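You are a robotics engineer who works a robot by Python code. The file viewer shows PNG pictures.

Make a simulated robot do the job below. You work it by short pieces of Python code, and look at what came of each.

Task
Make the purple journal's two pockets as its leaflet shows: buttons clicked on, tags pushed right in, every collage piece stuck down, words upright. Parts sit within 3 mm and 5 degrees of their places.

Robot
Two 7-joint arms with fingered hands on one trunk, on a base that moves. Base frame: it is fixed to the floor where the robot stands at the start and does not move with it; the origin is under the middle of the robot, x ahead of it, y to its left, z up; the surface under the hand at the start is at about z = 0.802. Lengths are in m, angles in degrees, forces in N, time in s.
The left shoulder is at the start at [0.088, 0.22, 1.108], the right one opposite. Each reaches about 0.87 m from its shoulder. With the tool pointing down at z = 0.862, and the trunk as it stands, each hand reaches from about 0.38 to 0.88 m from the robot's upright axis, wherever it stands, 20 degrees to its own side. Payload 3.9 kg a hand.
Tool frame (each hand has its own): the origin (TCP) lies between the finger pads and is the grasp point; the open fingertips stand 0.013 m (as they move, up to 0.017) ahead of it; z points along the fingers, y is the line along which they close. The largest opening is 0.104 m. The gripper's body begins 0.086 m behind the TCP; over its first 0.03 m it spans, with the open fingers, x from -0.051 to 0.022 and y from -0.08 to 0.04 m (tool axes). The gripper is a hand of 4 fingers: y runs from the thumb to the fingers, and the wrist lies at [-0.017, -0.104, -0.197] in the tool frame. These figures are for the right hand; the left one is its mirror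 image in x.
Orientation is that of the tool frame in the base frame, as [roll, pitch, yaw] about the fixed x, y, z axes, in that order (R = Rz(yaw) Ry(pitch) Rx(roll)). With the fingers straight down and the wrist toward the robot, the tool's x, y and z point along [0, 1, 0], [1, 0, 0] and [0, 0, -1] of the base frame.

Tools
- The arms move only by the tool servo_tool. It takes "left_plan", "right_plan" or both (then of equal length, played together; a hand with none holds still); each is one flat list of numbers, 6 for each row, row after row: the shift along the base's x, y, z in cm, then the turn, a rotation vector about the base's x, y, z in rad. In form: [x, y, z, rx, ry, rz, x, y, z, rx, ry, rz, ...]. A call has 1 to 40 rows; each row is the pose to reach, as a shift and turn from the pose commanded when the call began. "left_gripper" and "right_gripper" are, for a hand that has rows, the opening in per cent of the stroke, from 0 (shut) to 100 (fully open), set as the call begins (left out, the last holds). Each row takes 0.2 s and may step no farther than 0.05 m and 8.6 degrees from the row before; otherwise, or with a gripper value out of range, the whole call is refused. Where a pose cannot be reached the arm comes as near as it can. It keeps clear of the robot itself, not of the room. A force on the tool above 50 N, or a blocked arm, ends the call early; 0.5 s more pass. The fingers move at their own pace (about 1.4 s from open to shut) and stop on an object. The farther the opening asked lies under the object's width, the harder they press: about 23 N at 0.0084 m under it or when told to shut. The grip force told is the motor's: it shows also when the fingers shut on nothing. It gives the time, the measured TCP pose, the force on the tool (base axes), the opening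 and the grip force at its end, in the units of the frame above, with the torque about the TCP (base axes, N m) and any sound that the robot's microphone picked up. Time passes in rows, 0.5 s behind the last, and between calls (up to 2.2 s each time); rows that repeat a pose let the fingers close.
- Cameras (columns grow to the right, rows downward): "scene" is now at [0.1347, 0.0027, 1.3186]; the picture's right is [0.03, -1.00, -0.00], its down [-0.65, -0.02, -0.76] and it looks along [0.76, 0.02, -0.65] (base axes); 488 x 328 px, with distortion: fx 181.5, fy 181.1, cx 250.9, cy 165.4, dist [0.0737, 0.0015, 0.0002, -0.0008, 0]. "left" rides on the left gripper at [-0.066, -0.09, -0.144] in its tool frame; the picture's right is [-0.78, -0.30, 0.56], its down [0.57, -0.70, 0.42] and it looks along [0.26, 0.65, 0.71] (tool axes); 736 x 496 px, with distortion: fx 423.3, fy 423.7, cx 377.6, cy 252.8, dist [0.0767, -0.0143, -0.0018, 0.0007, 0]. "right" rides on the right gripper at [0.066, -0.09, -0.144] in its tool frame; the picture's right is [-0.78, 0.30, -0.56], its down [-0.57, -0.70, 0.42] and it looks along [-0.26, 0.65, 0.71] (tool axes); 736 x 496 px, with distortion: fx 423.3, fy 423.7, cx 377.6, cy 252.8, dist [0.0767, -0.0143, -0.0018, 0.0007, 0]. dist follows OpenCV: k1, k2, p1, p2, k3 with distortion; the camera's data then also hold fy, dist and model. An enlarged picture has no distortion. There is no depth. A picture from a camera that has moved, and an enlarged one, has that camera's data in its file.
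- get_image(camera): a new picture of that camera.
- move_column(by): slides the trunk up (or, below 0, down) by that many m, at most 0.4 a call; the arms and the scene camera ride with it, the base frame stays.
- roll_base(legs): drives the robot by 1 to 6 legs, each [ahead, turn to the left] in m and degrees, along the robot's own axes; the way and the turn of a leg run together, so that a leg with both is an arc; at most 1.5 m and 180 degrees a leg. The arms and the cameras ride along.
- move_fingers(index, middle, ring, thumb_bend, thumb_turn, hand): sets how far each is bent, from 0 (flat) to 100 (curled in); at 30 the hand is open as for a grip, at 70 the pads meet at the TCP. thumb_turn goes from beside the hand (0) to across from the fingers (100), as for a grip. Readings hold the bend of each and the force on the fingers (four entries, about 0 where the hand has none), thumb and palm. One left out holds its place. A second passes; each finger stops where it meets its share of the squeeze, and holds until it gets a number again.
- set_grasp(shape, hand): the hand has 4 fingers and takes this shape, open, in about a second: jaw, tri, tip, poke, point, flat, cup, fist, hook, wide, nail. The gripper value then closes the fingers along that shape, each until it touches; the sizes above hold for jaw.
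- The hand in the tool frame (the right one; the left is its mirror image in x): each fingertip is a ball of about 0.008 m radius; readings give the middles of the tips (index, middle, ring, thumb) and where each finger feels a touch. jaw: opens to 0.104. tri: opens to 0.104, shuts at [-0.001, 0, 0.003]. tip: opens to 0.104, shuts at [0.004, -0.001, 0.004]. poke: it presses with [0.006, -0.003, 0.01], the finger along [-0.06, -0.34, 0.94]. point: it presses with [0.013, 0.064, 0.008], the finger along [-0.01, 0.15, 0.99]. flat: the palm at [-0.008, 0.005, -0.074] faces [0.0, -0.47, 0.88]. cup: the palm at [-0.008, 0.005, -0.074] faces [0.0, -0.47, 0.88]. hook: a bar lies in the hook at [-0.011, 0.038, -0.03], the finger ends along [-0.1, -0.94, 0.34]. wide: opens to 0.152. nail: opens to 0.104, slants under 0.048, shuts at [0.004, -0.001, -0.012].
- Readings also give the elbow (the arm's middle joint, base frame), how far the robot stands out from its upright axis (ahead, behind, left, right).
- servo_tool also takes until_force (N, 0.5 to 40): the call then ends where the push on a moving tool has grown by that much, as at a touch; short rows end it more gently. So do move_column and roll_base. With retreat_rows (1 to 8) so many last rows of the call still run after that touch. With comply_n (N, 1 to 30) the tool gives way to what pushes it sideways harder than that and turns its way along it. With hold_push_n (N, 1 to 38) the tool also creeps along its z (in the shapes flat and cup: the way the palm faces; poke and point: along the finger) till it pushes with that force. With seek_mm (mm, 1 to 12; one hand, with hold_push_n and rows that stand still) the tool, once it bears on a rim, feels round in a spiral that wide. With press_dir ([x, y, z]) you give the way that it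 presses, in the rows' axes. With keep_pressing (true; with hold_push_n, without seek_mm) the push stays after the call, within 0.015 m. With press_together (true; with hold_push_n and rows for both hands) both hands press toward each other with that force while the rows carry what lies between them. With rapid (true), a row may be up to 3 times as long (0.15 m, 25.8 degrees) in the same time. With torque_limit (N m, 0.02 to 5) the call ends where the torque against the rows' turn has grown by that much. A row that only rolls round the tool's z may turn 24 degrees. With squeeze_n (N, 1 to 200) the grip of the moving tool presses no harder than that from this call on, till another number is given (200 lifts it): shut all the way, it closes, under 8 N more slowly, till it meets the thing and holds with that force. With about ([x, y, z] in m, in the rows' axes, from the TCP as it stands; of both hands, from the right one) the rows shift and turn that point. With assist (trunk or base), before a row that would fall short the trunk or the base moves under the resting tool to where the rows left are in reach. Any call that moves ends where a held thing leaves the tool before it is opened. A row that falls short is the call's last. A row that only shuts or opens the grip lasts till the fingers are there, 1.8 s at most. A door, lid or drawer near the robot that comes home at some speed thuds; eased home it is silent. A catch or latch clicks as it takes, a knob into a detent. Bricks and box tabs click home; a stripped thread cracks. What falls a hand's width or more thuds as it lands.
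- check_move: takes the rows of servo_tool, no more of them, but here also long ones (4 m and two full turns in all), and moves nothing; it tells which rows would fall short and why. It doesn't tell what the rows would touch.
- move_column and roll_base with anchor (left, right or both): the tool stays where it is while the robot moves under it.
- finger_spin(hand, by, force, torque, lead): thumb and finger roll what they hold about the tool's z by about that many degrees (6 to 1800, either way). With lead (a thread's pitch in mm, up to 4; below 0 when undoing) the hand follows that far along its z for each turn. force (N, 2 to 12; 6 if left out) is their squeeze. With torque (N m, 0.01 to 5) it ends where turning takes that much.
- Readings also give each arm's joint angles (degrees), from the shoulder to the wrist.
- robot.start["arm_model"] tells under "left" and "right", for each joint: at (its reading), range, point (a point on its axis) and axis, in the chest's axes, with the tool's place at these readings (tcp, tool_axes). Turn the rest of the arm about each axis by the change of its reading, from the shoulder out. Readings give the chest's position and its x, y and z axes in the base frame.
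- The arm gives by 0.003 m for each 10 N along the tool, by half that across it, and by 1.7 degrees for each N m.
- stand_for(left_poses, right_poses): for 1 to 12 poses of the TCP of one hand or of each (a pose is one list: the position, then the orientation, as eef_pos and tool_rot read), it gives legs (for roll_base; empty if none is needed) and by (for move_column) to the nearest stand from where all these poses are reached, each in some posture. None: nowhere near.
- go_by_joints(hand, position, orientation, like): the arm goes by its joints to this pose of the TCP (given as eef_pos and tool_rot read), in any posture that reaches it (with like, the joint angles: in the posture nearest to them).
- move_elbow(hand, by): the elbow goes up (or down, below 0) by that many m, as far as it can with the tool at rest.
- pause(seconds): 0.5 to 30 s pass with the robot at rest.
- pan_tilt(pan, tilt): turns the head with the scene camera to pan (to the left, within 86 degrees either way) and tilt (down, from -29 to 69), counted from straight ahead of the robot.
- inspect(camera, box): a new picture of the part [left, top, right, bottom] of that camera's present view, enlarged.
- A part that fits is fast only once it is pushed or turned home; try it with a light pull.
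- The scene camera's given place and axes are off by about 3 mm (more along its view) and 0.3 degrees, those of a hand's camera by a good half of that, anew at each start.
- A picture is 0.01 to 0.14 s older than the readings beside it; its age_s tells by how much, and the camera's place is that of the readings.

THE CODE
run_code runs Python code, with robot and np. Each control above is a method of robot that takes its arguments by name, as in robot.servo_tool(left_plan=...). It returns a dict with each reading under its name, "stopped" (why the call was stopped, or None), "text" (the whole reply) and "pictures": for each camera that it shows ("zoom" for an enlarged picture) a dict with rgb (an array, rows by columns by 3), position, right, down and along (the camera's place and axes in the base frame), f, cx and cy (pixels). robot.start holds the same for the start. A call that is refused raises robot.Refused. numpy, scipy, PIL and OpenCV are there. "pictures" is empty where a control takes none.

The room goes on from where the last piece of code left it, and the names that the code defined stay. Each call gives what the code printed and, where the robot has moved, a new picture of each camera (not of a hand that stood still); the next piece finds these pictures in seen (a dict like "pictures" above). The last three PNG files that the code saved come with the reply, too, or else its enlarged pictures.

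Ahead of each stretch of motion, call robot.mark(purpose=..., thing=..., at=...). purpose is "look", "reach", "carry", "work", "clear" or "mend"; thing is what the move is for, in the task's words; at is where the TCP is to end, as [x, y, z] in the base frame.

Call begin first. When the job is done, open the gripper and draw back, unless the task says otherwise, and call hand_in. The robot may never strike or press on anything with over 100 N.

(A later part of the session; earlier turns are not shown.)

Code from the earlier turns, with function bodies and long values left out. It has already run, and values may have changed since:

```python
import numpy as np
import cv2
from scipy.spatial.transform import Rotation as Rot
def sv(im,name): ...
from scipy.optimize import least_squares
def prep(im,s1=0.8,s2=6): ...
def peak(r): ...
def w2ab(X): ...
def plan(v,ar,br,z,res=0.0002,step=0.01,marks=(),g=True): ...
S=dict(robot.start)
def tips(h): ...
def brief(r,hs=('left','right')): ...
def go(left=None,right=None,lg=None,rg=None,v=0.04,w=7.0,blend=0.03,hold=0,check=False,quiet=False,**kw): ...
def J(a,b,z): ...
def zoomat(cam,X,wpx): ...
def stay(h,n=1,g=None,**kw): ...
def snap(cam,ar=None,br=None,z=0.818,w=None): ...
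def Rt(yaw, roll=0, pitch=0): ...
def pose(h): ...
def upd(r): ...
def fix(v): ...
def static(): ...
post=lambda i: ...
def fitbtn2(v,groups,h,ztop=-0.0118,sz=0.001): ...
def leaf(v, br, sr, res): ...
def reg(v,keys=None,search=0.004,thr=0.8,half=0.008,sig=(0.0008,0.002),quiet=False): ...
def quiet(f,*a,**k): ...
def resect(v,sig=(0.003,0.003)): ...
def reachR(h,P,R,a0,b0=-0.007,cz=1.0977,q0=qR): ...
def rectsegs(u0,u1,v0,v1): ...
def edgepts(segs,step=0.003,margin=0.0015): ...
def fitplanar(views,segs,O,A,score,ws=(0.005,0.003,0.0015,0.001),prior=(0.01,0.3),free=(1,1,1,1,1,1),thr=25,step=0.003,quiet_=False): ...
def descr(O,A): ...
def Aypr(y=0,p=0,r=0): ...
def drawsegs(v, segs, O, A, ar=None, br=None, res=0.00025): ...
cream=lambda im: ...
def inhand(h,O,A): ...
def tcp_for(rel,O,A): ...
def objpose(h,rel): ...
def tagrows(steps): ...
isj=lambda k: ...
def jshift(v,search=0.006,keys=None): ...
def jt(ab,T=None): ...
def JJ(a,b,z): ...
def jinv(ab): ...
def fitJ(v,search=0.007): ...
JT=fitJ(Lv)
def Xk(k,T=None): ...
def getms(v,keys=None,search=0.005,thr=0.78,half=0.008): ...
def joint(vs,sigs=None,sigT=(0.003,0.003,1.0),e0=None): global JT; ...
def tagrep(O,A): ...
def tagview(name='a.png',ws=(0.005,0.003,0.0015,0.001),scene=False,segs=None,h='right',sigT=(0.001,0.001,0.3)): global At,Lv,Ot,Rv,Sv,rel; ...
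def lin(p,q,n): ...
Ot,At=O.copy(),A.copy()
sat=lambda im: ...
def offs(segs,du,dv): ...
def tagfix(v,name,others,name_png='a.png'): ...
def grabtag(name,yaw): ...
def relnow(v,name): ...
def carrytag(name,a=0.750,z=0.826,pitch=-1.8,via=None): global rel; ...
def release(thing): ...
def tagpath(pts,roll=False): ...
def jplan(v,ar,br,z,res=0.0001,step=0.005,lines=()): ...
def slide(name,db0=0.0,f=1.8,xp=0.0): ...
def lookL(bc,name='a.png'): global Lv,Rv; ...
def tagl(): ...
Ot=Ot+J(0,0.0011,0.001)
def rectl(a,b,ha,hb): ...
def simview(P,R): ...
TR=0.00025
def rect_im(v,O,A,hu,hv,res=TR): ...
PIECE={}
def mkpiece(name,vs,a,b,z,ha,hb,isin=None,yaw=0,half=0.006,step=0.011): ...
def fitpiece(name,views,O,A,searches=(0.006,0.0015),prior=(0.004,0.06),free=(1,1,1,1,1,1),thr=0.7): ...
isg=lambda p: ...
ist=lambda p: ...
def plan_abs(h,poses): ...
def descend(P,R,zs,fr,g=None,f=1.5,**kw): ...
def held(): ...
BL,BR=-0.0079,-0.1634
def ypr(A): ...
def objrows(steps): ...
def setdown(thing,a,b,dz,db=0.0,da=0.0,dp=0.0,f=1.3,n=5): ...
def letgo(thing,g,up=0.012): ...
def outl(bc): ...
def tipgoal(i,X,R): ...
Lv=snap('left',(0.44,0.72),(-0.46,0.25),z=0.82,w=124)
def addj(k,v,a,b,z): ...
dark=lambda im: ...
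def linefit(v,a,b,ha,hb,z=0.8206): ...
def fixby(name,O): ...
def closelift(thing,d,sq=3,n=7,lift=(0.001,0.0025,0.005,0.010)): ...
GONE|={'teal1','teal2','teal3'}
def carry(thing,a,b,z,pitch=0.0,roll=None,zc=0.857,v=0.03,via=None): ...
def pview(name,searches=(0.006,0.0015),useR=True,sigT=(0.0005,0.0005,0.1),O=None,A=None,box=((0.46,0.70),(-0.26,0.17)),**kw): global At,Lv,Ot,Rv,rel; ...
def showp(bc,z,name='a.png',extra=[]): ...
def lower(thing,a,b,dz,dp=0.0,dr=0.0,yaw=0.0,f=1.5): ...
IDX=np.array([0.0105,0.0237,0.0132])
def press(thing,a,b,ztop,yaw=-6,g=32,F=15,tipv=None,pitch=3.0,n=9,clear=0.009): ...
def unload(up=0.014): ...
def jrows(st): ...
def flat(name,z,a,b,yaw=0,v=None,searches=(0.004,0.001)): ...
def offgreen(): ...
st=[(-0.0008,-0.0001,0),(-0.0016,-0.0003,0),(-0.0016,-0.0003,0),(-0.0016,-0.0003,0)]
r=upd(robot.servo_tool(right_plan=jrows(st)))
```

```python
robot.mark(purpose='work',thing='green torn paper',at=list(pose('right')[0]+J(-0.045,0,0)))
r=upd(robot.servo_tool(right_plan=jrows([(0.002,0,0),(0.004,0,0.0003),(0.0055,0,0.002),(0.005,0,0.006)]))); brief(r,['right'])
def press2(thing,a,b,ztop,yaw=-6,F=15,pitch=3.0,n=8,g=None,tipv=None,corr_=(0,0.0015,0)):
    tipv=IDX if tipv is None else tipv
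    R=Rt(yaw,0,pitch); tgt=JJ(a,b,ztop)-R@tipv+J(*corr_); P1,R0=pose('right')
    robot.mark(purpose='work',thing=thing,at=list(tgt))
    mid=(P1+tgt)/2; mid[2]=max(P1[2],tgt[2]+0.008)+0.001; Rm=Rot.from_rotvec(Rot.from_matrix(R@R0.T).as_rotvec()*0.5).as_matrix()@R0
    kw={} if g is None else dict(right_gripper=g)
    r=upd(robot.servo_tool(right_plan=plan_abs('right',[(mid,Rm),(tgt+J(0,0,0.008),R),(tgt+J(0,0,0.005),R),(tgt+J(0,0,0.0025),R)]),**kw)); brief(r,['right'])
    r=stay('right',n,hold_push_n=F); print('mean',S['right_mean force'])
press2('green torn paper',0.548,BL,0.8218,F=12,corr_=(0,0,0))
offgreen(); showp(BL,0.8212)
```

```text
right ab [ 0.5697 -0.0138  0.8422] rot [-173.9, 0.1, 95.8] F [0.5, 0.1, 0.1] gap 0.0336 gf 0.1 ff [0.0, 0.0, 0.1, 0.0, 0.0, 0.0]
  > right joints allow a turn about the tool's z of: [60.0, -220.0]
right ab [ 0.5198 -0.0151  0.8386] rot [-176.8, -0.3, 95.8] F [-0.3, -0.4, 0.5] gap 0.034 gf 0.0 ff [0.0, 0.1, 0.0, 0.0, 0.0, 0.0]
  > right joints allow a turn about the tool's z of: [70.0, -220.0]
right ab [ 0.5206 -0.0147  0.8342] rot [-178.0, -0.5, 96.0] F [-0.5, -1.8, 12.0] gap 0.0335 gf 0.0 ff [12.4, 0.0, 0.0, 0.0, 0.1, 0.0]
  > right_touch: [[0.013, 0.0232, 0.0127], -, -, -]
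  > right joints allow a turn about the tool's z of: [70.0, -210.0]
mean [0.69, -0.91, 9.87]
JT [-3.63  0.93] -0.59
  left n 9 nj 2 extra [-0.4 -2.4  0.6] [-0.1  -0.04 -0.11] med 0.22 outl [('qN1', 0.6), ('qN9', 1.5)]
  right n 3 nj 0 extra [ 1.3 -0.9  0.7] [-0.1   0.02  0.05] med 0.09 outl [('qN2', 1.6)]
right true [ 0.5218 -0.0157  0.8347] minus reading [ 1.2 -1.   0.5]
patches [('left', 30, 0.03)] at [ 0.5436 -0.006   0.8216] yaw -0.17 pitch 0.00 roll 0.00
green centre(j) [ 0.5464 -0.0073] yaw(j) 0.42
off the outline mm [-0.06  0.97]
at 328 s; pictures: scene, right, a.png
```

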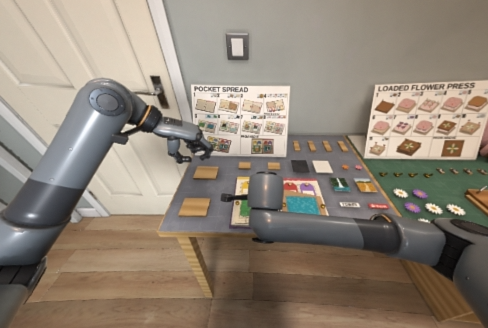

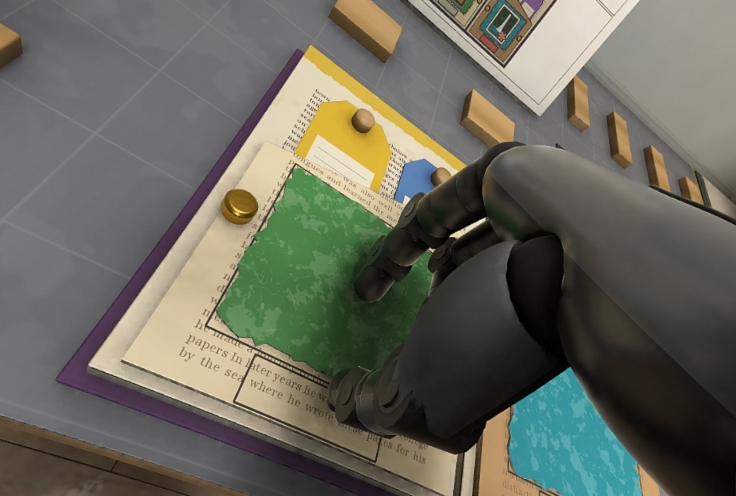

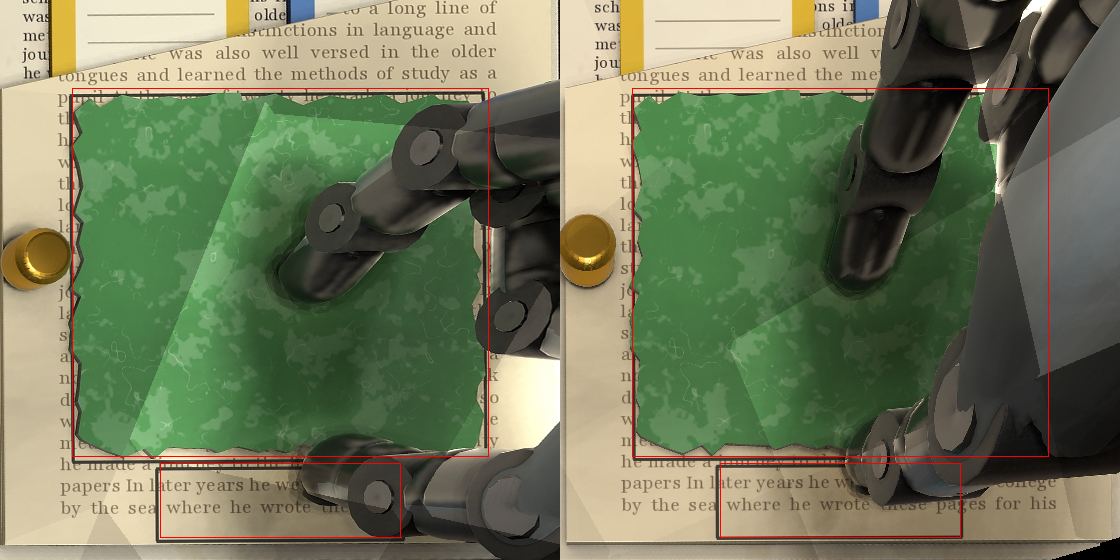

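```python
robot.mark(purpose='work',thing='green torn paper',at=list(pose('right')[0]+J(0.1,0,0)))
unload(0.016)
NAIL=np.array([0.003,-0.0295,0.0134]); R=Rt(-6,0,-3); tgt=JJ(0.5965,-0.018,0.8206)-R@NAIL+J(0,0.0015,-0.0007)
P0,R0=pose('right'); print('index would be at',np.round(jinv(w2ab(tgt+R@IDX)),4))
go(right=[((P0+tgt)/2+J(0,0,0.007),Rt(-6,0,0)),(tgt+J(-0.004,0,0.012),R),(tgt+J(0,0,0.004),R)],v=0.025,blend=0.015)
r=upd(robot.servo_tool(right_plan=jrows([(0,0,-0.0015)]+[(0,0,-0.0015-0.0007*i) for i in range(1,8)]),until_force=1.0)); brief(r,['right'])
offgreen(); P0,R0=pose('right'); print('nail',np.round(jinv(w2ab(P0+R0@NAIL)),4)); sv(zoomat('left',JJ(0.595,-0.018,0.823),60)['rgb'],'b.png')
```

```text
right ab [ 0.519  -0.015   0.8441] rot [-177.1, -0.1, 96.2] F [-0.2, 1.2, 0.0] gap 0.034 gf 0.1 ff [0.0, 0.0, 0.0, 0.1, 0.1, 0.0]
  > right joints allow a turn about the tool's z of: [70.0, -220.0]
index would be at [ 0.6501 -0.014   0.8229]
right ab [ 0.6229 -0.0214  0.8394] rot [177.1, -0.1, 95.9] F [0.5, -0.6, -0.3] gap 0.0342 gf 0.0 ff [0.0, 0.0, 0.0, 0.0, 0.0, 0.1]
  > right joints allow a turn about the tool's z of: [60.0, -230.0]
right ab [ 0.6231 -0.0218  0.8339] rot [177.1, -0.1, 95.8] F [0.4, -0.7, 0.5] gap 0.0342 gf 0.1 ff [0.1, 0.0, 0.0, 0.0, 0.7, 0.0]
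STOPPED: stopped in row 7 (right hand): the force on the tool changed by as much as was asked; the commanded pose now lies on the row's line, as far along as the tool got
  > right_touch: [-, -, -, [0.0041, -0.0294, 0.0131]]
  > right joints allow a turn about the tool's z of: [60.0, -190.0]
  > stopped in row 7 (right hand): the force on the tool changed by as much as was asked; the commanded pose now lies on the row's line, as far along as the tool got
JT [-3.65  0.89] -0.52
  left n 6 nj 2 extra [-0.4 -1.9 -0.5] [-0.09 -0.04 -0.11] med 0.2 outl [('qN0', 0.6), ('qN8', 0.9)]
  right n 2 nj 0 extra [ 2.2  0.4 -2.7] [ 0.03  0.01 -0.09] med 0.1 outl []
right true [ 0.6216 -0.0228  0.8368] minus reading [-1.5 -1.1  2.9]
patches [('left', 55, 0.09)] at [ 0.5438 -0.0064  0.8216] yaw -0.23 pitch 0.00 roll 0.00
green centre(j) [ 0.5467 -0.0076] yaw(j) 0.29
off the outline mm [0.33 0.44]
nail [ 0.5963 -0.0176  0.822 ]
at 333 s; pictures: scene, right, b.png
```

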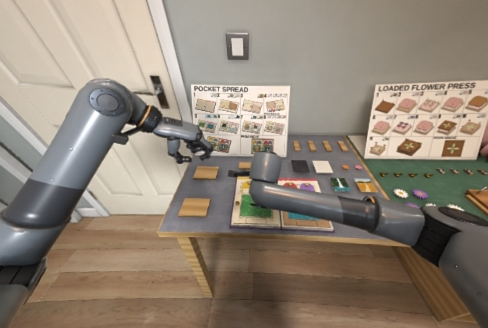

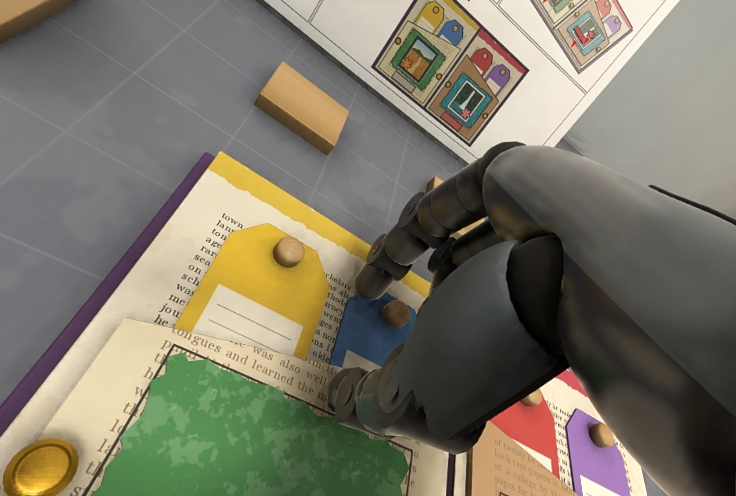

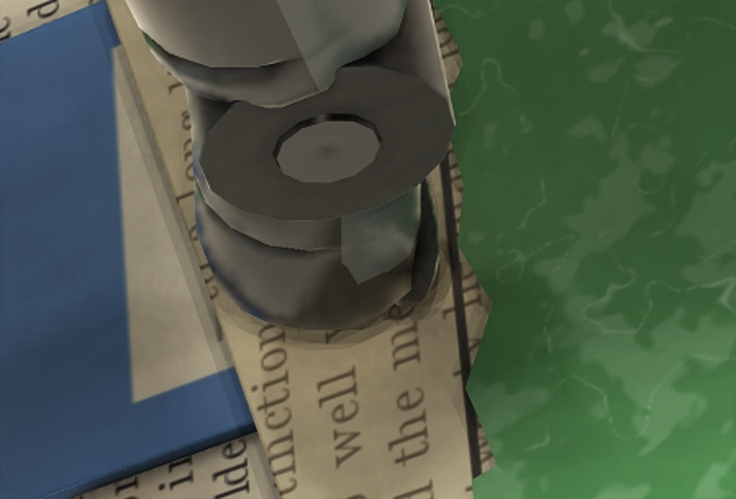

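```python
st=[(-0.0015,0,0),(-0.003,0,0),(-0.0042,0,0),(-0.0054,0,0),(-0.0054,0,0),(-0.0054,0,0)]
r=upd(robot.servo_tool(right_plan=jrows(st),hold_push_n=1.0)); brief(r,['right']); print(S['right_mean force'])
offgreen(); P0,R0=pose('right'); print('nail',np.round(jinv(w2ab(P0+R0@NAIL)),4)); sv(zoomat('left',JJ(0.595,-0.018,0.823),60)['rgb'],'b.png')
```

```text
right ab [ 0.6169 -0.0213  0.835 ] rot [177.1, -0.1, 95.8] F [0.6, -0.1, 0.9] gap 0.0345 gf 0.0 ff [0.0, 0.1, 0.1, 0.0, 1.1, 0.0]
  > right_touch: [-, -, -, [0.0043, -0.0287, 0.0122]]
  > right joints allow a turn about the tool's z of: [60.0, -230.0]
[0.61, 0.12, 0.95]
JT [-3.36  0.82] -0.36
  left n 6 nj 2 extra [-0.5 -1.6 -0.3] [-0.09 -0.04 -0.1 ] med 0.22 outl [('qN0', 0.8), ('qN8', 0.8)]
  right n 2 nj 0 extra [ 1.9  0.8 -2. ] [ 0.03  0.01 -0.12] med 0.13 outl []
right true [ 0.6154 -0.0226  0.8372] minus reading [-1.4 -1.3  2.2]
patches [('left', 52, 0.09)] at [ 0.544  -0.0064  0.8216] yaw -0.11 pitch 0.00 roll 0.00
green centre(j) [ 0.5468 -0.0074] yaw(j) 0.26
off the outline mm [0.34 0.45]
nail [ 0.59   -0.0174  0.8223]
at 335 s; pictures: scene, right, b.png
```

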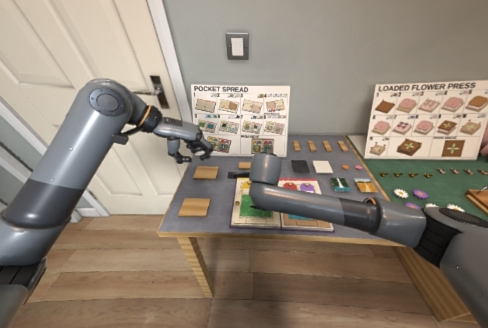

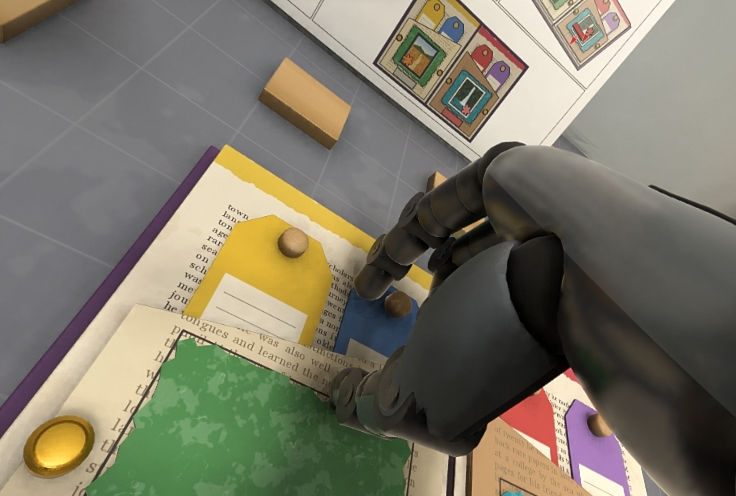

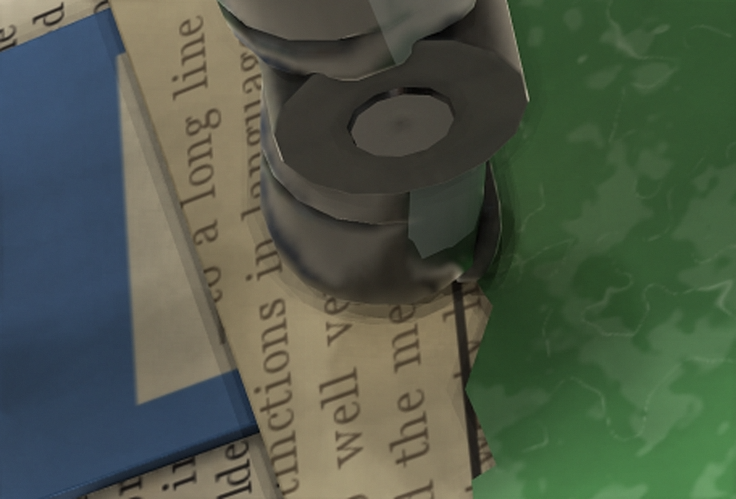

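```python
st=[(-0.0008,0,0),(-0.0016,0,0),(-0.0023,0,0),(-0.0023,0,0),(-0.0023,0,0),(-0.0023,0,0)]
r=upd(robot.servo_tool(right_plan=jrows(st))); brief(r,['right']); print(S['right_mean force'])
offgreen(); P0,R0=pose('right'); print('nail',np.round(jinv(w2ab(P0+R0@NAIL)),4)); sv(zoomat('left',JJ(0.595,-0.018,0.823),60)['rgb'],'b.png')
```

```text
right ab [ 0.6146 -0.0208  0.8331] rot [177.0, -0.1, 95.8] F [3.6, 1.5, 0.7] gap 0.0329 gf 0.2 ff [0.0, 0.0, 0.0, 0.0, 2.8, 0.0]
  > right_touch: [-, -, -, [0.0035, -0.0279, 0.0119]]
  > right joints allow a turn about the tool's z of: [60.0, -230.0]
[3.03, 0.53, 1.03]
JT [-3.28  0.76] -0.46
  left n 5 nj 2 extra [-0.8 -1.1 -0.1] [-0.11 -0.05 -0.1 ] med 0.12 outl [('qN0', 0.7)]
  right n 2 nj 0 extra [ 4.  -0.6 -2.6] [ 0.03  0.03 -0.06] med 0.08 outl []
right true [ 0.6142 -0.0229  0.8376] minus reading [-0.4 -2.   4.5]
patches [('left', 52, 0.1)] at [ 0.5439 -0.0066  0.8216] yaw -0.14 pitch 0.00 roll 0.00
green centre(j) [ 0.5465 -0.0076] yaw(j) 0.32
off the outline mm [0.36 0.59]
nail [ 0.5887 -0.0176  0.8226]
at 336 s; pictures: scene, b.png
```

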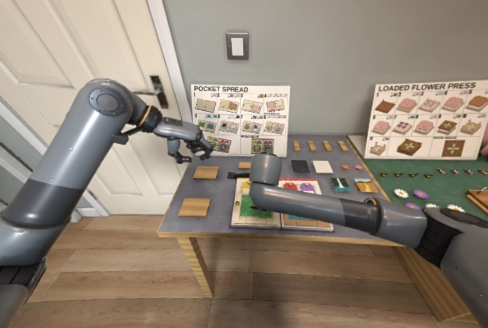

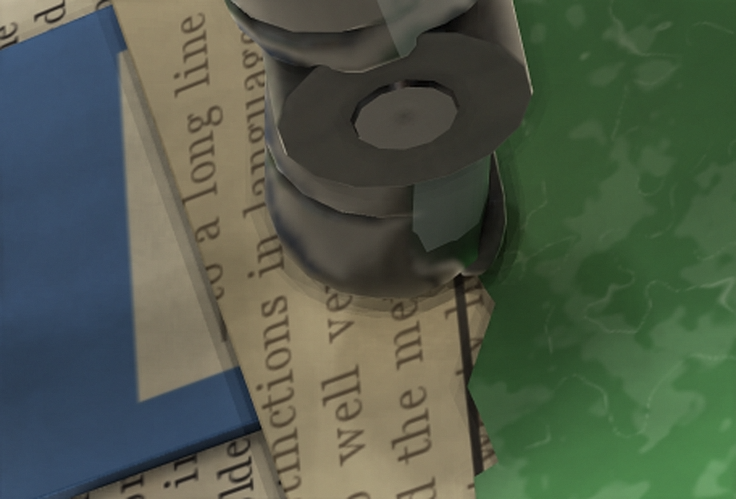

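```python
robot.mark(purpose='clear',thing='green torn paper',at=list(pose('right')[0]+J(0.005,0,0.02)))
r=upd(robot.servo_tool(right_plan=jrows([(0.002,0,0),(0.004,0,0.0005),(0.005,0,0.005),(0.005,0,0.016)])))
P0,R0=pose('right'); R=Rt(-6,0,-0.7); tgt=J(0.760,-0.191,0.846)-R@np.array([0.0053,-0.0008,0])+J(0,0.0015,0)
robot.mark(purpose='reach',thing='black mat',at=list(tgt))
go(right=[(P0+J(0.02,-0.02,0.012),R),(tgt+J(-0.03,0.03,0.016),R),(tgt,R)],v=0.035,rg=83)
Rv=snap('right',(0.66,0.83),(-0.33,-0.05),z=0.814,w=160); Rv.extra=np.array([0.002,0.0005,0,0,0,0]); getms(Rv,keys=[k for k in static() if not isj(k)]); joint([Rv],e0=[Rv.extra.copy()],sigT=(1e-5,1e-5,1e-3)); fix(Rv)
Rk=Rv; pview(None,useR=False,box=((0.46,0.81),(-0.46,0.17))); Rv=Rk
flat('teal',0.8216,0.546,BR); print(linefit(Lv,0.490,BR,0.0091,0.031)); 
sv(np.vstack([plan(v,(0.71,0.81),(-0.33,-0.14),0.8138,res=0.0002,step=0.02) for v in (Rv,Lv)]),'a.png')
sv(jplan(Lv,(0.47,0.62),(-0.24,0.07),0.8211,res=0.00025,step=0),'b.png')
```

```text
right ab [ 0.7593 -0.1943  0.8443] rot [179.2, -0.2, 95.6] F [0.1, 0.0, -0.2] gap 0.0862 gf 0.0 ff [0.1, 0.0, 0.1, 0.1, 0.1, 0.0]
  > right joints allow a turn about the tool's z of: [80.0, -80.0]
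JT [-3.28  0.76] -0.46
  right n 0 nj 0 extra [2.  0.5 0. ] [0. 0. 0.] med None outl []
right true [ 0.7593 -0.1961  0.8452] minus reading [ 0.  -1.9  0.9]
JT [-3.56  0.75] -0.61
  left n 12 nj 2 extra [-0.7 -1.   0.4] [-0.11 -0.04 -0.1 ] med 0.11 outl [('qN9', 1.4)]
patches [('left', 54, 0.11)] at [ 0.5412 -0.1602  0.8216] yaw -0.77 pitch 0.00 roll 0.00
teal centre(j) [ 0.5456 -0.1613] yaw(j) -0.16
{'top': array([0.4993, 0.4994]), 'bot': array([0.481 , 0.4807]), 'left': array([-0.1324, -0.1323]), 'right': array([-0.1945, -0.1944])}
at 340 s; pictures: scene, right, a.png, b.png
```

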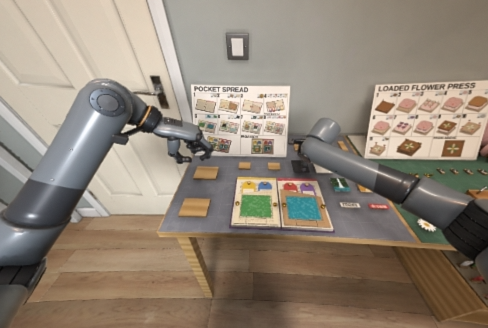

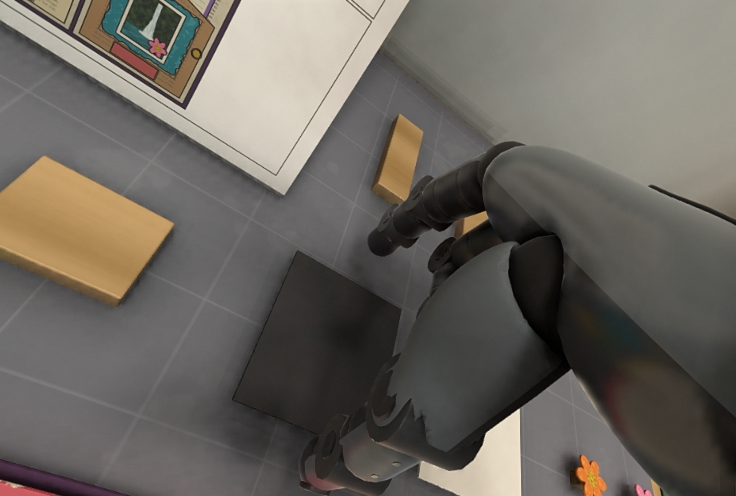

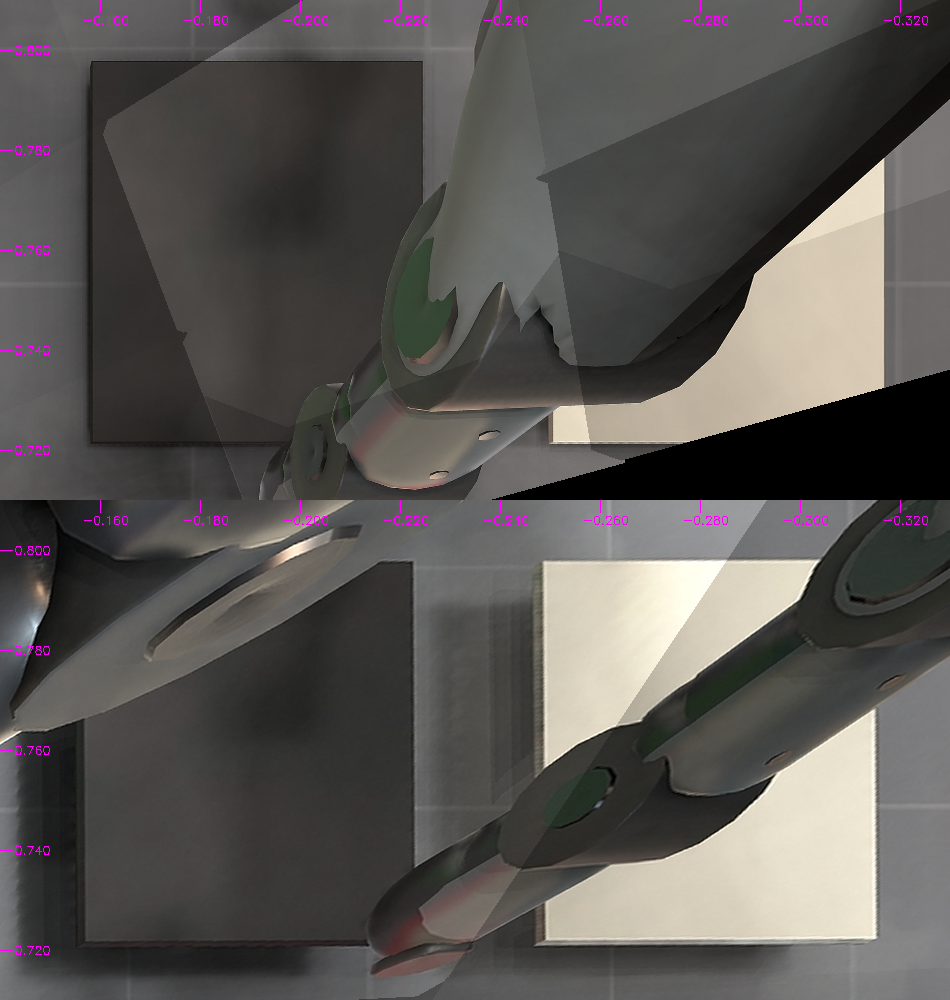

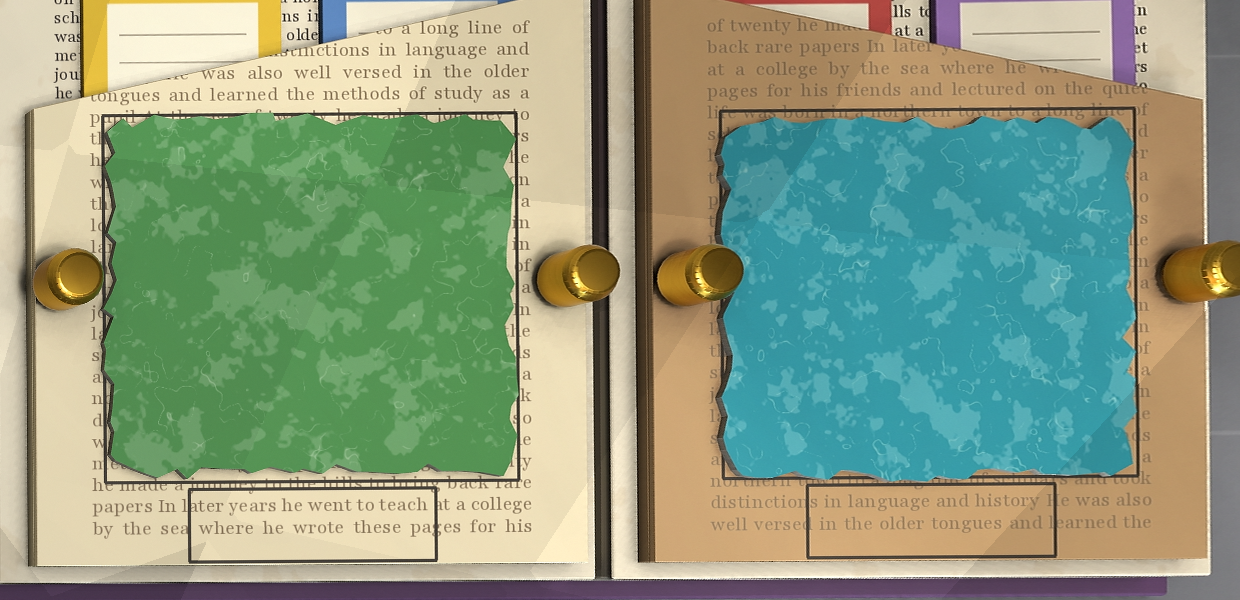

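```python
MAT=rectsegs(-0.0381,0.0381,-0.0331,0.0331)
darks=lambda im:255-110*np.log(im[...,1]+8)+330
brights=lambda im:110*np.log(im.min(2)+8)
PIECE['black']=dict(O=J(0.7597,-0.1910,0.8133),fit=lambda vs,O,A,ws=(0.004,0.002,0.0012),prior=(0.003,0.05),**k:fitplanar(vs,MAT,O,A,darks,ws=ws,prior=prior,thr=22,**k))
PIECE['white']=dict(O=J(0.7597,-0.2822,0.8133),fit=lambda vs,O,A,ws=(0.004,0.002,0.0012),prior=(0.003,0.05),**k:fitplanar(vs,MAT,O,A,brights,ws=ws,prior=prior,thr=22,**k))
PIN=np.array([0.0053,-0.0008,0])
def rview(name,z,hw=0.06,prior=(0.004,0.003),fixit=True):
    global Rv
    o=w2ab(PIECE[name]['O']); Rv=snap('right',(o[0]-hw,o[0]+hw),(o[1]-hw,o[1]+hw),z=z,w=160); Rv.extra=np.array([0.002,0.0005,0,0,0,0]); fix(Rv)
    O0=PIECE[name]['O']+J(0,0,z-o[2])
    O,A=fitpiece(name,[Rv],O0,Aypr(0),prior=prior) if 'pts' in PIECE[name] else PIECE[name]['fit']([Rv],O0,Aypr(0),prior=prior)
    if fixit: fixby(name,O)
    print(np.round([w2ab(t) for t in tips('right')[[0,3]]],4)); sv(rect_im(Rv,O,A,hw,hw),'a.png'); return O,A
R=Rt(-6,0,-0.7); tgt=J(0.7597,-0.1910,0.8155)-R@PIN+J(0,-0.0005,0)
robot.mark(purpose='reach',thing='black mat',at=list(tgt))
descend(tgt,R,[0.839,0.829,0.8215,0.8178,0.8158],[0.6,1,1,1,1],f=None)
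rview('black',0.8133);
```

```text
right ab [ 0.7604 -0.1949  0.8148] rot [179.6, 0.3, 95.7] F [0.6, 0.6, 0.0] gap 0.0862 gf 0.1 ff [0.0, 0.0, 0.1, 0.1, 0.0, 0.0]
  > right joints allow a turn about the tool's z of: [80.0, -80.0]
right true [ 0.7605 -0.1968  0.8157] minus reading [ 0.  -1.8  0.9]
edges [(62, 0.05)] at [ 0.7583 -0.1891  0.8151] yaw 0.08 pitch 0.12 roll 0.04
true [ 0.7618 -0.1986  0.8139]
[[ 0.8125 -0.1932  0.8087]
 [ 0.7099 -0.1932  0.8104]]
at 341 s; pictures: scene, right, a.png
```

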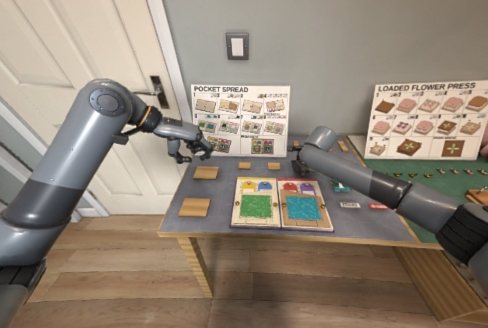

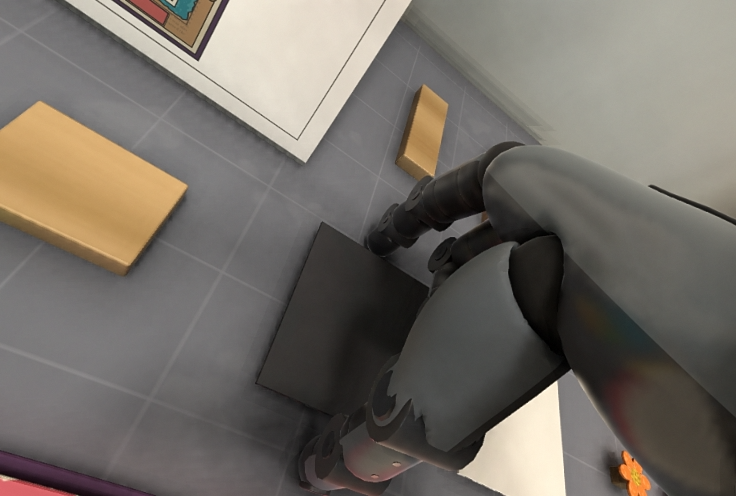

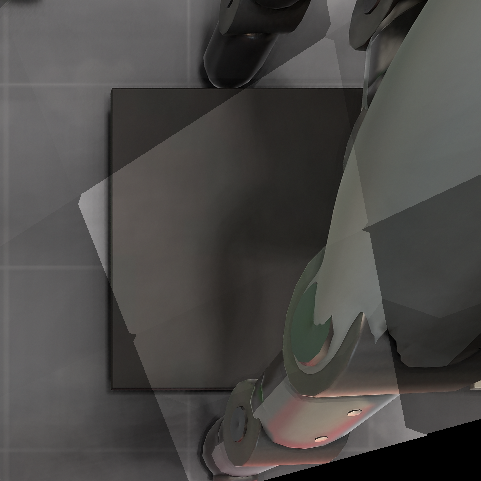

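```python
fix(Rv)
ok=closelift('black mat',(0,0,0.0003)); GONE|={'blackTR'}
if ok:
    O,A=rview('black',0.8235,prior=(0.001,0.05),fixit=False); rel=inhand('right',O,A); print(np.round(rel[0],4))
```

```text
right true [ 0.7605 -0.1968  0.8157] minus reading [ 0.  -1.8  0.9]
right ab [ 0.7605 -0.1968  0.8157] rot [179.6, 0.3, 95.7] F [0.0, -0.2, -0.9] gap 0.0695 gf 2.9 ff [3.3, 0.0, 0.0, 0.1, 3.4, 0.1]
  > right_touch: [[0.0095, 0.0396, 0.0014], -, -, [0.0012, -0.0372, 0.0024]]
  > right joints allow a turn about the tool's z of: [80.0, -80.0]
[[0.0109, 0.0443, 0.0043], [-0.0112, -0.0027, -0.0508], [-0.0304, -0.0059, -0.058], [0.0004, -0.0437, 0.0019]]
right ab [ 0.7594 -0.1956  0.8251] rot [179.6, 0.3, 95.7] F [-0.1, -0.4, -1.4] gap 0.0695 gf 3.4 ff [3.2, 0.0, 0.1, 0.0, 3.4, 0.1]
  > right_touch: [[0.0106, 0.0388, 0.001], -, -, [0.0012, -0.0369, 0.0024]]
  > right joints allow a turn about the tool's z of: [80.0, -80.0]
right true [ 0.7595 -0.1975  0.826 ] minus reading [ 0.  -1.8  0.9]
edges [(49, 0.02)] at [ 0.7594 -0.1895  0.8247] yaw 1.09 pitch -2.11 roll 0.78
[[ 0.8047 -0.1914  0.822 ]
 [ 0.7161 -0.1925  0.8238]]
[ 0.0079 -0.0009  0.0012]
at 345 s; pictures: scene, right, a.png
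```

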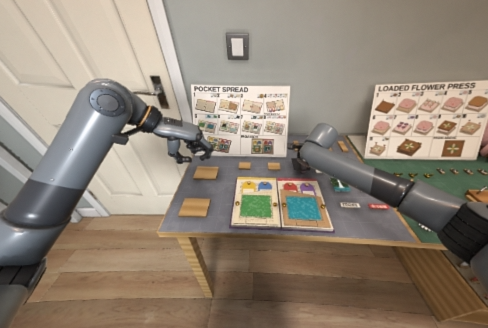

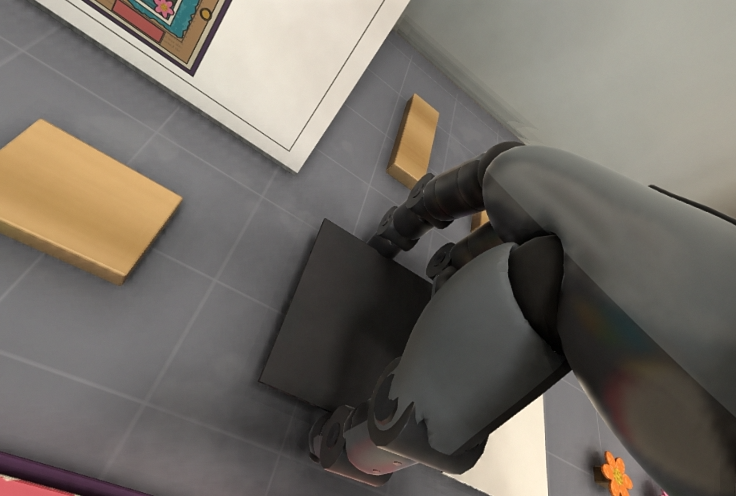

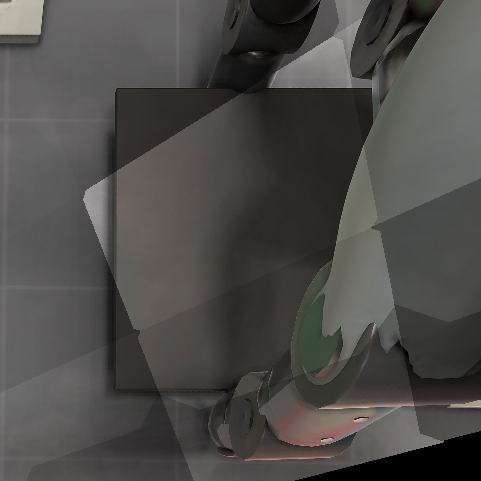

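```python
rel=(np.array([0.0068,0.0003,0.0015]),pose('right')[1].T@Aypr(0.3,-1.0,0.5))
carry('black mat',0.5465,-0.0078,0.8385,pitch=-0.5,roll=0)
pview('black'); print(np.round([jinv(w2ab(t)) for t in tips('right')[[0,3]]],4)); sv(np.hstack([drawsegs(v,MAT,Ot,At,(-0.06,0.06),(-0.06,0.06)) for v in (Lv,Rv)]),'a.png')
```

```text
right ab [ 0.5429 -0.0118  0.8385] rot [-180.0, 1.0, 95.1] F [0.3, -0.3, -0.1] gap 0.0695 gf 3.4 ff [3.3, 0.0, 0.0, 0.0, 3.3, 0.0]
  > right_touch: [[0.01, 0.0388, 0.0003], -, -, [0.001, -0.0359, 0.0024]]
  > right joints allow a turn about the tool's z of: [80.0, -210.0]
JT [-3.51  0.8 ] -0.64
  left n 8 nj 2 extra [-0.7 -1.   0.3] [-0.11 -0.05 -0.1 ] med 0.14 outl []
  right n 1 nj 0 extra [ 1.  -1.9  0.4] [ 0.02 -0.01  0.01] med 0.0 outl []
right true [ 0.5448 -0.0117  0.8395] minus reading [1.9 0.  1. ]
expected at [ 0.5459 -0.005   0.8379] yaw -0.29 pitch -0.54 roll -0.14
edges [(78, 0.08), (53, 0.09)] at [ 0.5432 -0.004   0.8416] yaw -0.77 pitch 0.58 roll -1.48
centre(j) [ 0.5458 -0.0051  0.8416] yaw(j) -0.13 rel [ 0.0075 -0.0025 -0.0022]
[[ 0.5927 -0.0068  0.835 ]
 [ 0.5041 -0.0079  0.8376]]
at 348 s; pictures: scene, right, a.png
```

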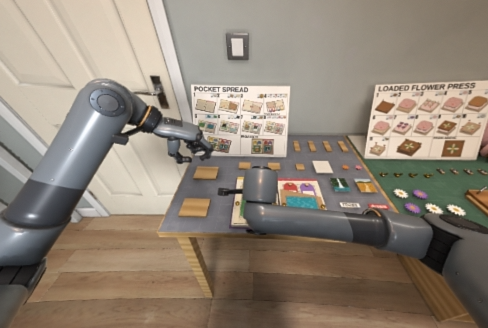

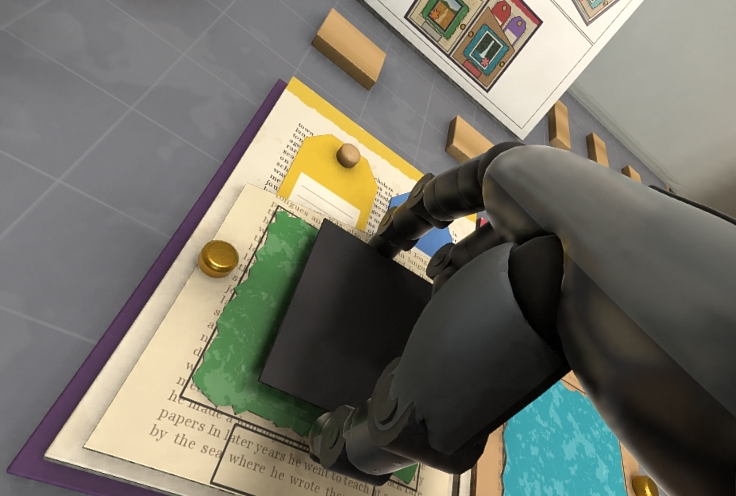

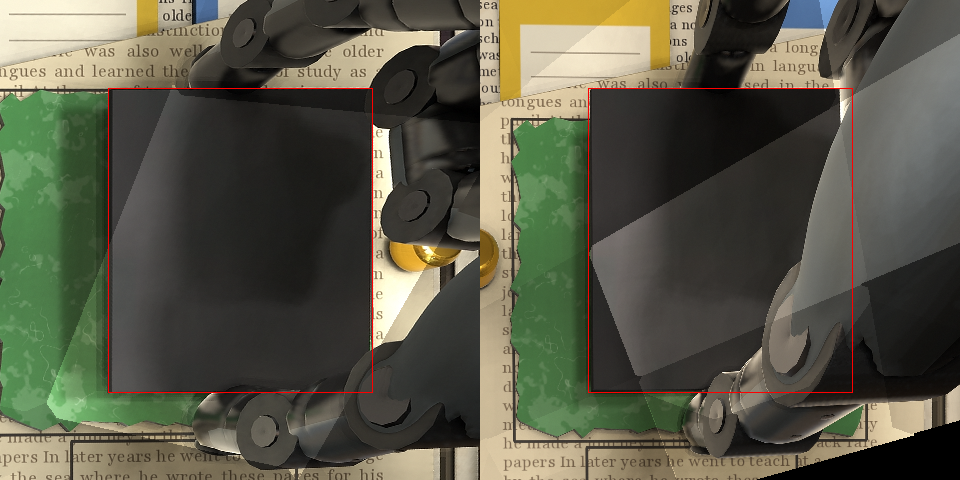

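```python
def piece_ms(v,name,O,A,s=0.004,thr=0.75):
    Pc=PIECE[name]; n=Pc['n']; m=int(s/TR); im=rect_im(v,O,A,Pc['ha']+s+0.005,Pc['hb']+s+0.005); H,W=im.shape[:2]; out=[]
    for u,w,pt in Pc['pts']:
        i=H//2-int(round(u/TR)); j=W//2-int(round(w/TR)); B=im[i-n-m:i+n+m+1,j-n-m:j+n+m+1]
        if (B.sum(2)==0).mean()>0.3: continue
        ii,jj,mx=peak(cv2.matchTemplate(prep(B),prep(pt),cv2.TM_CCOEFF_NORMED))
        if mx<thr or not(0.5<ii<2*m-0.5 and 0.5<jj<2*m-0.5): continue
        X=O+(u-(ii-m)*TR)*A[:,0]+(w-(jj-m)*TR)*A[:,1]; out.append((O+u*A[:,0]+w*A[:,1],v.nd(X)))
    return out
def regto(v,ms,e0,sig=(0.003,0.002)):
    if not ms: print('no matches'); v.extra=e0.copy(); return
    Xs=np.array([m[0] for m in ms]);Ns=np.array([m[1] for m in ms]); D=np.linalg.norm(Xs-v.pos,axis=1)[:,None]
    def f(e):
        v.extra=e; return np.r_[((v.nd(Xs)-Ns)*D/0.00015).ravel(),(e-e0)[:3]/sig[0],(e-e0)[3:]/sig[1]]
    s=least_squares(f,e0.copy(),x_scale=0.001,loss='cauchy',f_scale=2); f(s.x)
    e=np.linalg.norm((v.nd(Xs)-Ns)*D,axis=1)*1000
    print(v.cam,'n',len(ms),'extra',np.round(v.extra[:3]*1000,1),np.round(np.degrees(v.extra[3:]),2),'med',round(float(np.median(e)),2))
ER=np.array([0.002,0.0005,0,0,0,0]); ZT=0.8219
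BASE={'green':(0.5466,-0.0076,0.3),'teal':(0.5456,-0.1613,-0.16)}
def views(base):
    """left view on the journal; right view on the torn paper as the left view sees it"""
    global Lv,Rv,Ob,Ab
    pview(None,useR=False)
    a,b,y=BASE[base]; Ob,Ab=fitpiece(base,[Lv],JJ(a,b,ZT),Aypr(JT[2]+y),(0.003,0.001),free=(1,1,0,0,0,1))
    Rv=snap('right',(0.46,0.66),(b-0.08,b+0.08),z=0.825,w=160); Rv.extra=ER.copy()
    ms=piece_ms(Rv,base,Ob,Ab); regto(Rv,ms,ER); ms=piece_ms(Rv,base,Ob,Ab,s=0.0015); regto(Rv,ms,ER); fix(Rv)
    print('base(j)',np.round(jinv(w2ab(Ob))[:2],4),round(ypr(Ab)[0]-JT[2],2))
def hview(name,base,O=None,A=None,**kw):
    global rel,Ot,At
    views(base)
    if O is None: O,A=objpose('right',rel); print('expected',descr(O,A))
    O,A=(fitpiece(name,[Lv,Rv],O,A,**kw) if 'pts' in PIECE[name] else PIECE[name]['fit']([Lv,Rv],O,A,**kw)); rel=inhand('right',O,A); Ot,At=O,A
    print('centre(j)',np.round(jinv(w2ab(O)),4),'yaw(j) %.2f'%(ypr(A)[0]-JT[2]),'rel',np.round(rel[0],4),'tips',np.round([jinv(w2ab(t)) for t in tips('right')[[0,3]]],4).tolist())
rel=(np.array([0.0068,0.0003,0.0015]),rel[1])
hview('black','green'); sv(np.hstack([drawsegs(v,MAT,Ot,At,(-0.06,0.06),(-0.06,0.06)) for v in (Lv,Rv)]),'a.png')
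```

```text
JT [-3.48  0.79] -0.64
  left n 8 nj 2 extra [-0.7 -1.1  0.2] [-0.11 -0.05 -0.1 ] med 0.14 outl []
patches [('left', 6, 0.01)] at [ 0.5436 -0.0062  0.8219] yaw -0.22 pitch 0.00 roll 0.00
right n 6 extra [ 1.4 -1.  -0.7] [ 0.01 -0.01 -0.  ] med 0.03
right n 7 extra [ 1.4 -1.  -0.7] [ 0.01 -0.01 -0.01] med 0.02
right true [ 0.5435 -0.0121  0.8402] minus reading [ 0.7 -0.4  1.7]
base(j) [ 0.5462 -0.0073] 0.42
expected at [ 0.5446 -0.0054  0.8386] yaw -0.76 pitch 0.59 roll -1.49
edges [(78, 0.06), (54, 0.23)] at [ 0.5435 -0.0049  0.8405] yaw -0.58 pitch 0.22 roll -1.76
centre(j) [ 0.5461 -0.0061  0.8405] yaw(j) 0.06 rel [ 0.0071 -0.0009 -0.0003] tips [[0.5914, -0.0072, 0.8358], [0.5028, -0.0083, 0.8383]]
at 348 s; pictures: a.png
```

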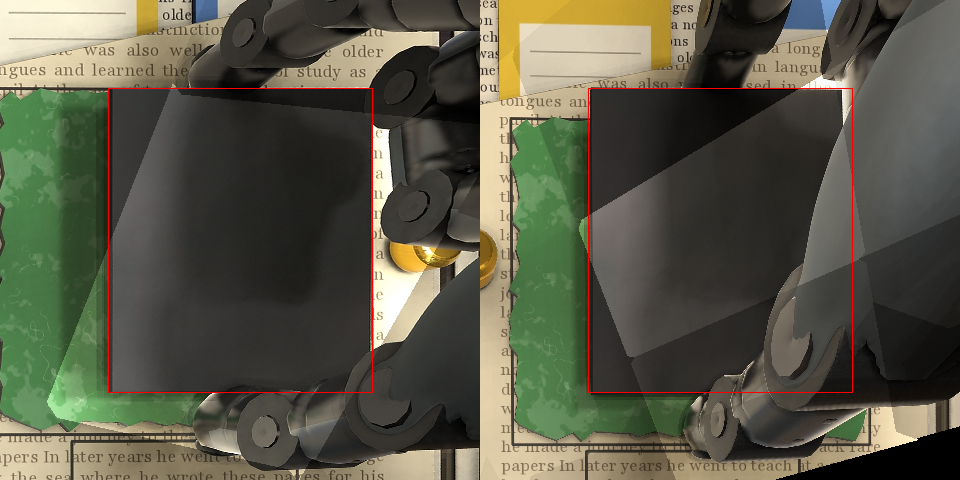

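```python
Ot=Ot+J(0,-0.0005,0)
lower('black mat',0.5471,-0.0077,0.0044,dp=-0.6,dr=1.0,yaw=0.3)
hview('black','green')
```

```text
right ab [ 0.5439 -0.0106  0.8348] rot [179.5, -0.4, 95.1] F [0.5, -0.5, -0.6] gap 0.0695 gf 2.7 ff [3.2, 0.0, 0.0, 0.0, 3.3, 0.0]
  > right_touch: [[0.0098, 0.0391, 0.001], -, -, [0.0003, -0.0357, 0.0018]]
  > right joints allow a turn about the tool's z of: [80.0, -210.0]
JT [-3.63  0.91] -0.64
  left n 8 nj 2 extra [-0.6 -1.   0.6] [-0.11 -0.04 -0.1 ] med 0.15 outl []
patches [('left', 6, 0.01)] at [ 0.5435 -0.0061  0.8219] yaw -0.23 pitch 0.00 roll 0.00
right n 7 extra [ 2.6  0.2 -0.1] [ 0.01 -0.01 -0.01] med 0.01
right n 7 extra [2.6 0.2 0. ] [ 0.01 -0.01 -0.01] med 0.01
right true [ 0.5443 -0.0127  0.8361] minus reading [ 0.4 -2.2  1.3]
base(j) [ 0.5463 -0.0073] 0.41
expected at [ 0.5443 -0.0056  0.8365] yaw -0.59 pitch -0.42 roll -0.43
edges [(82, 0.2), (56, 0.25)] at [ 0.5447 -0.006   0.8354] yaw -0.31 pitch -1.90 roll -0.73
centre(j) [ 0.5474 -0.0072  0.8354] yaw(j) 0.33 rel [ 0.0068 -0.0005  0.0008] tips [[0.5924, -0.0078, 0.8323], [0.5038, -0.009, 0.8338]]
at 349 s; pictures: scene, right, 5328_zoom.png, 5329_zoom.png, 5330_zoom.png
```

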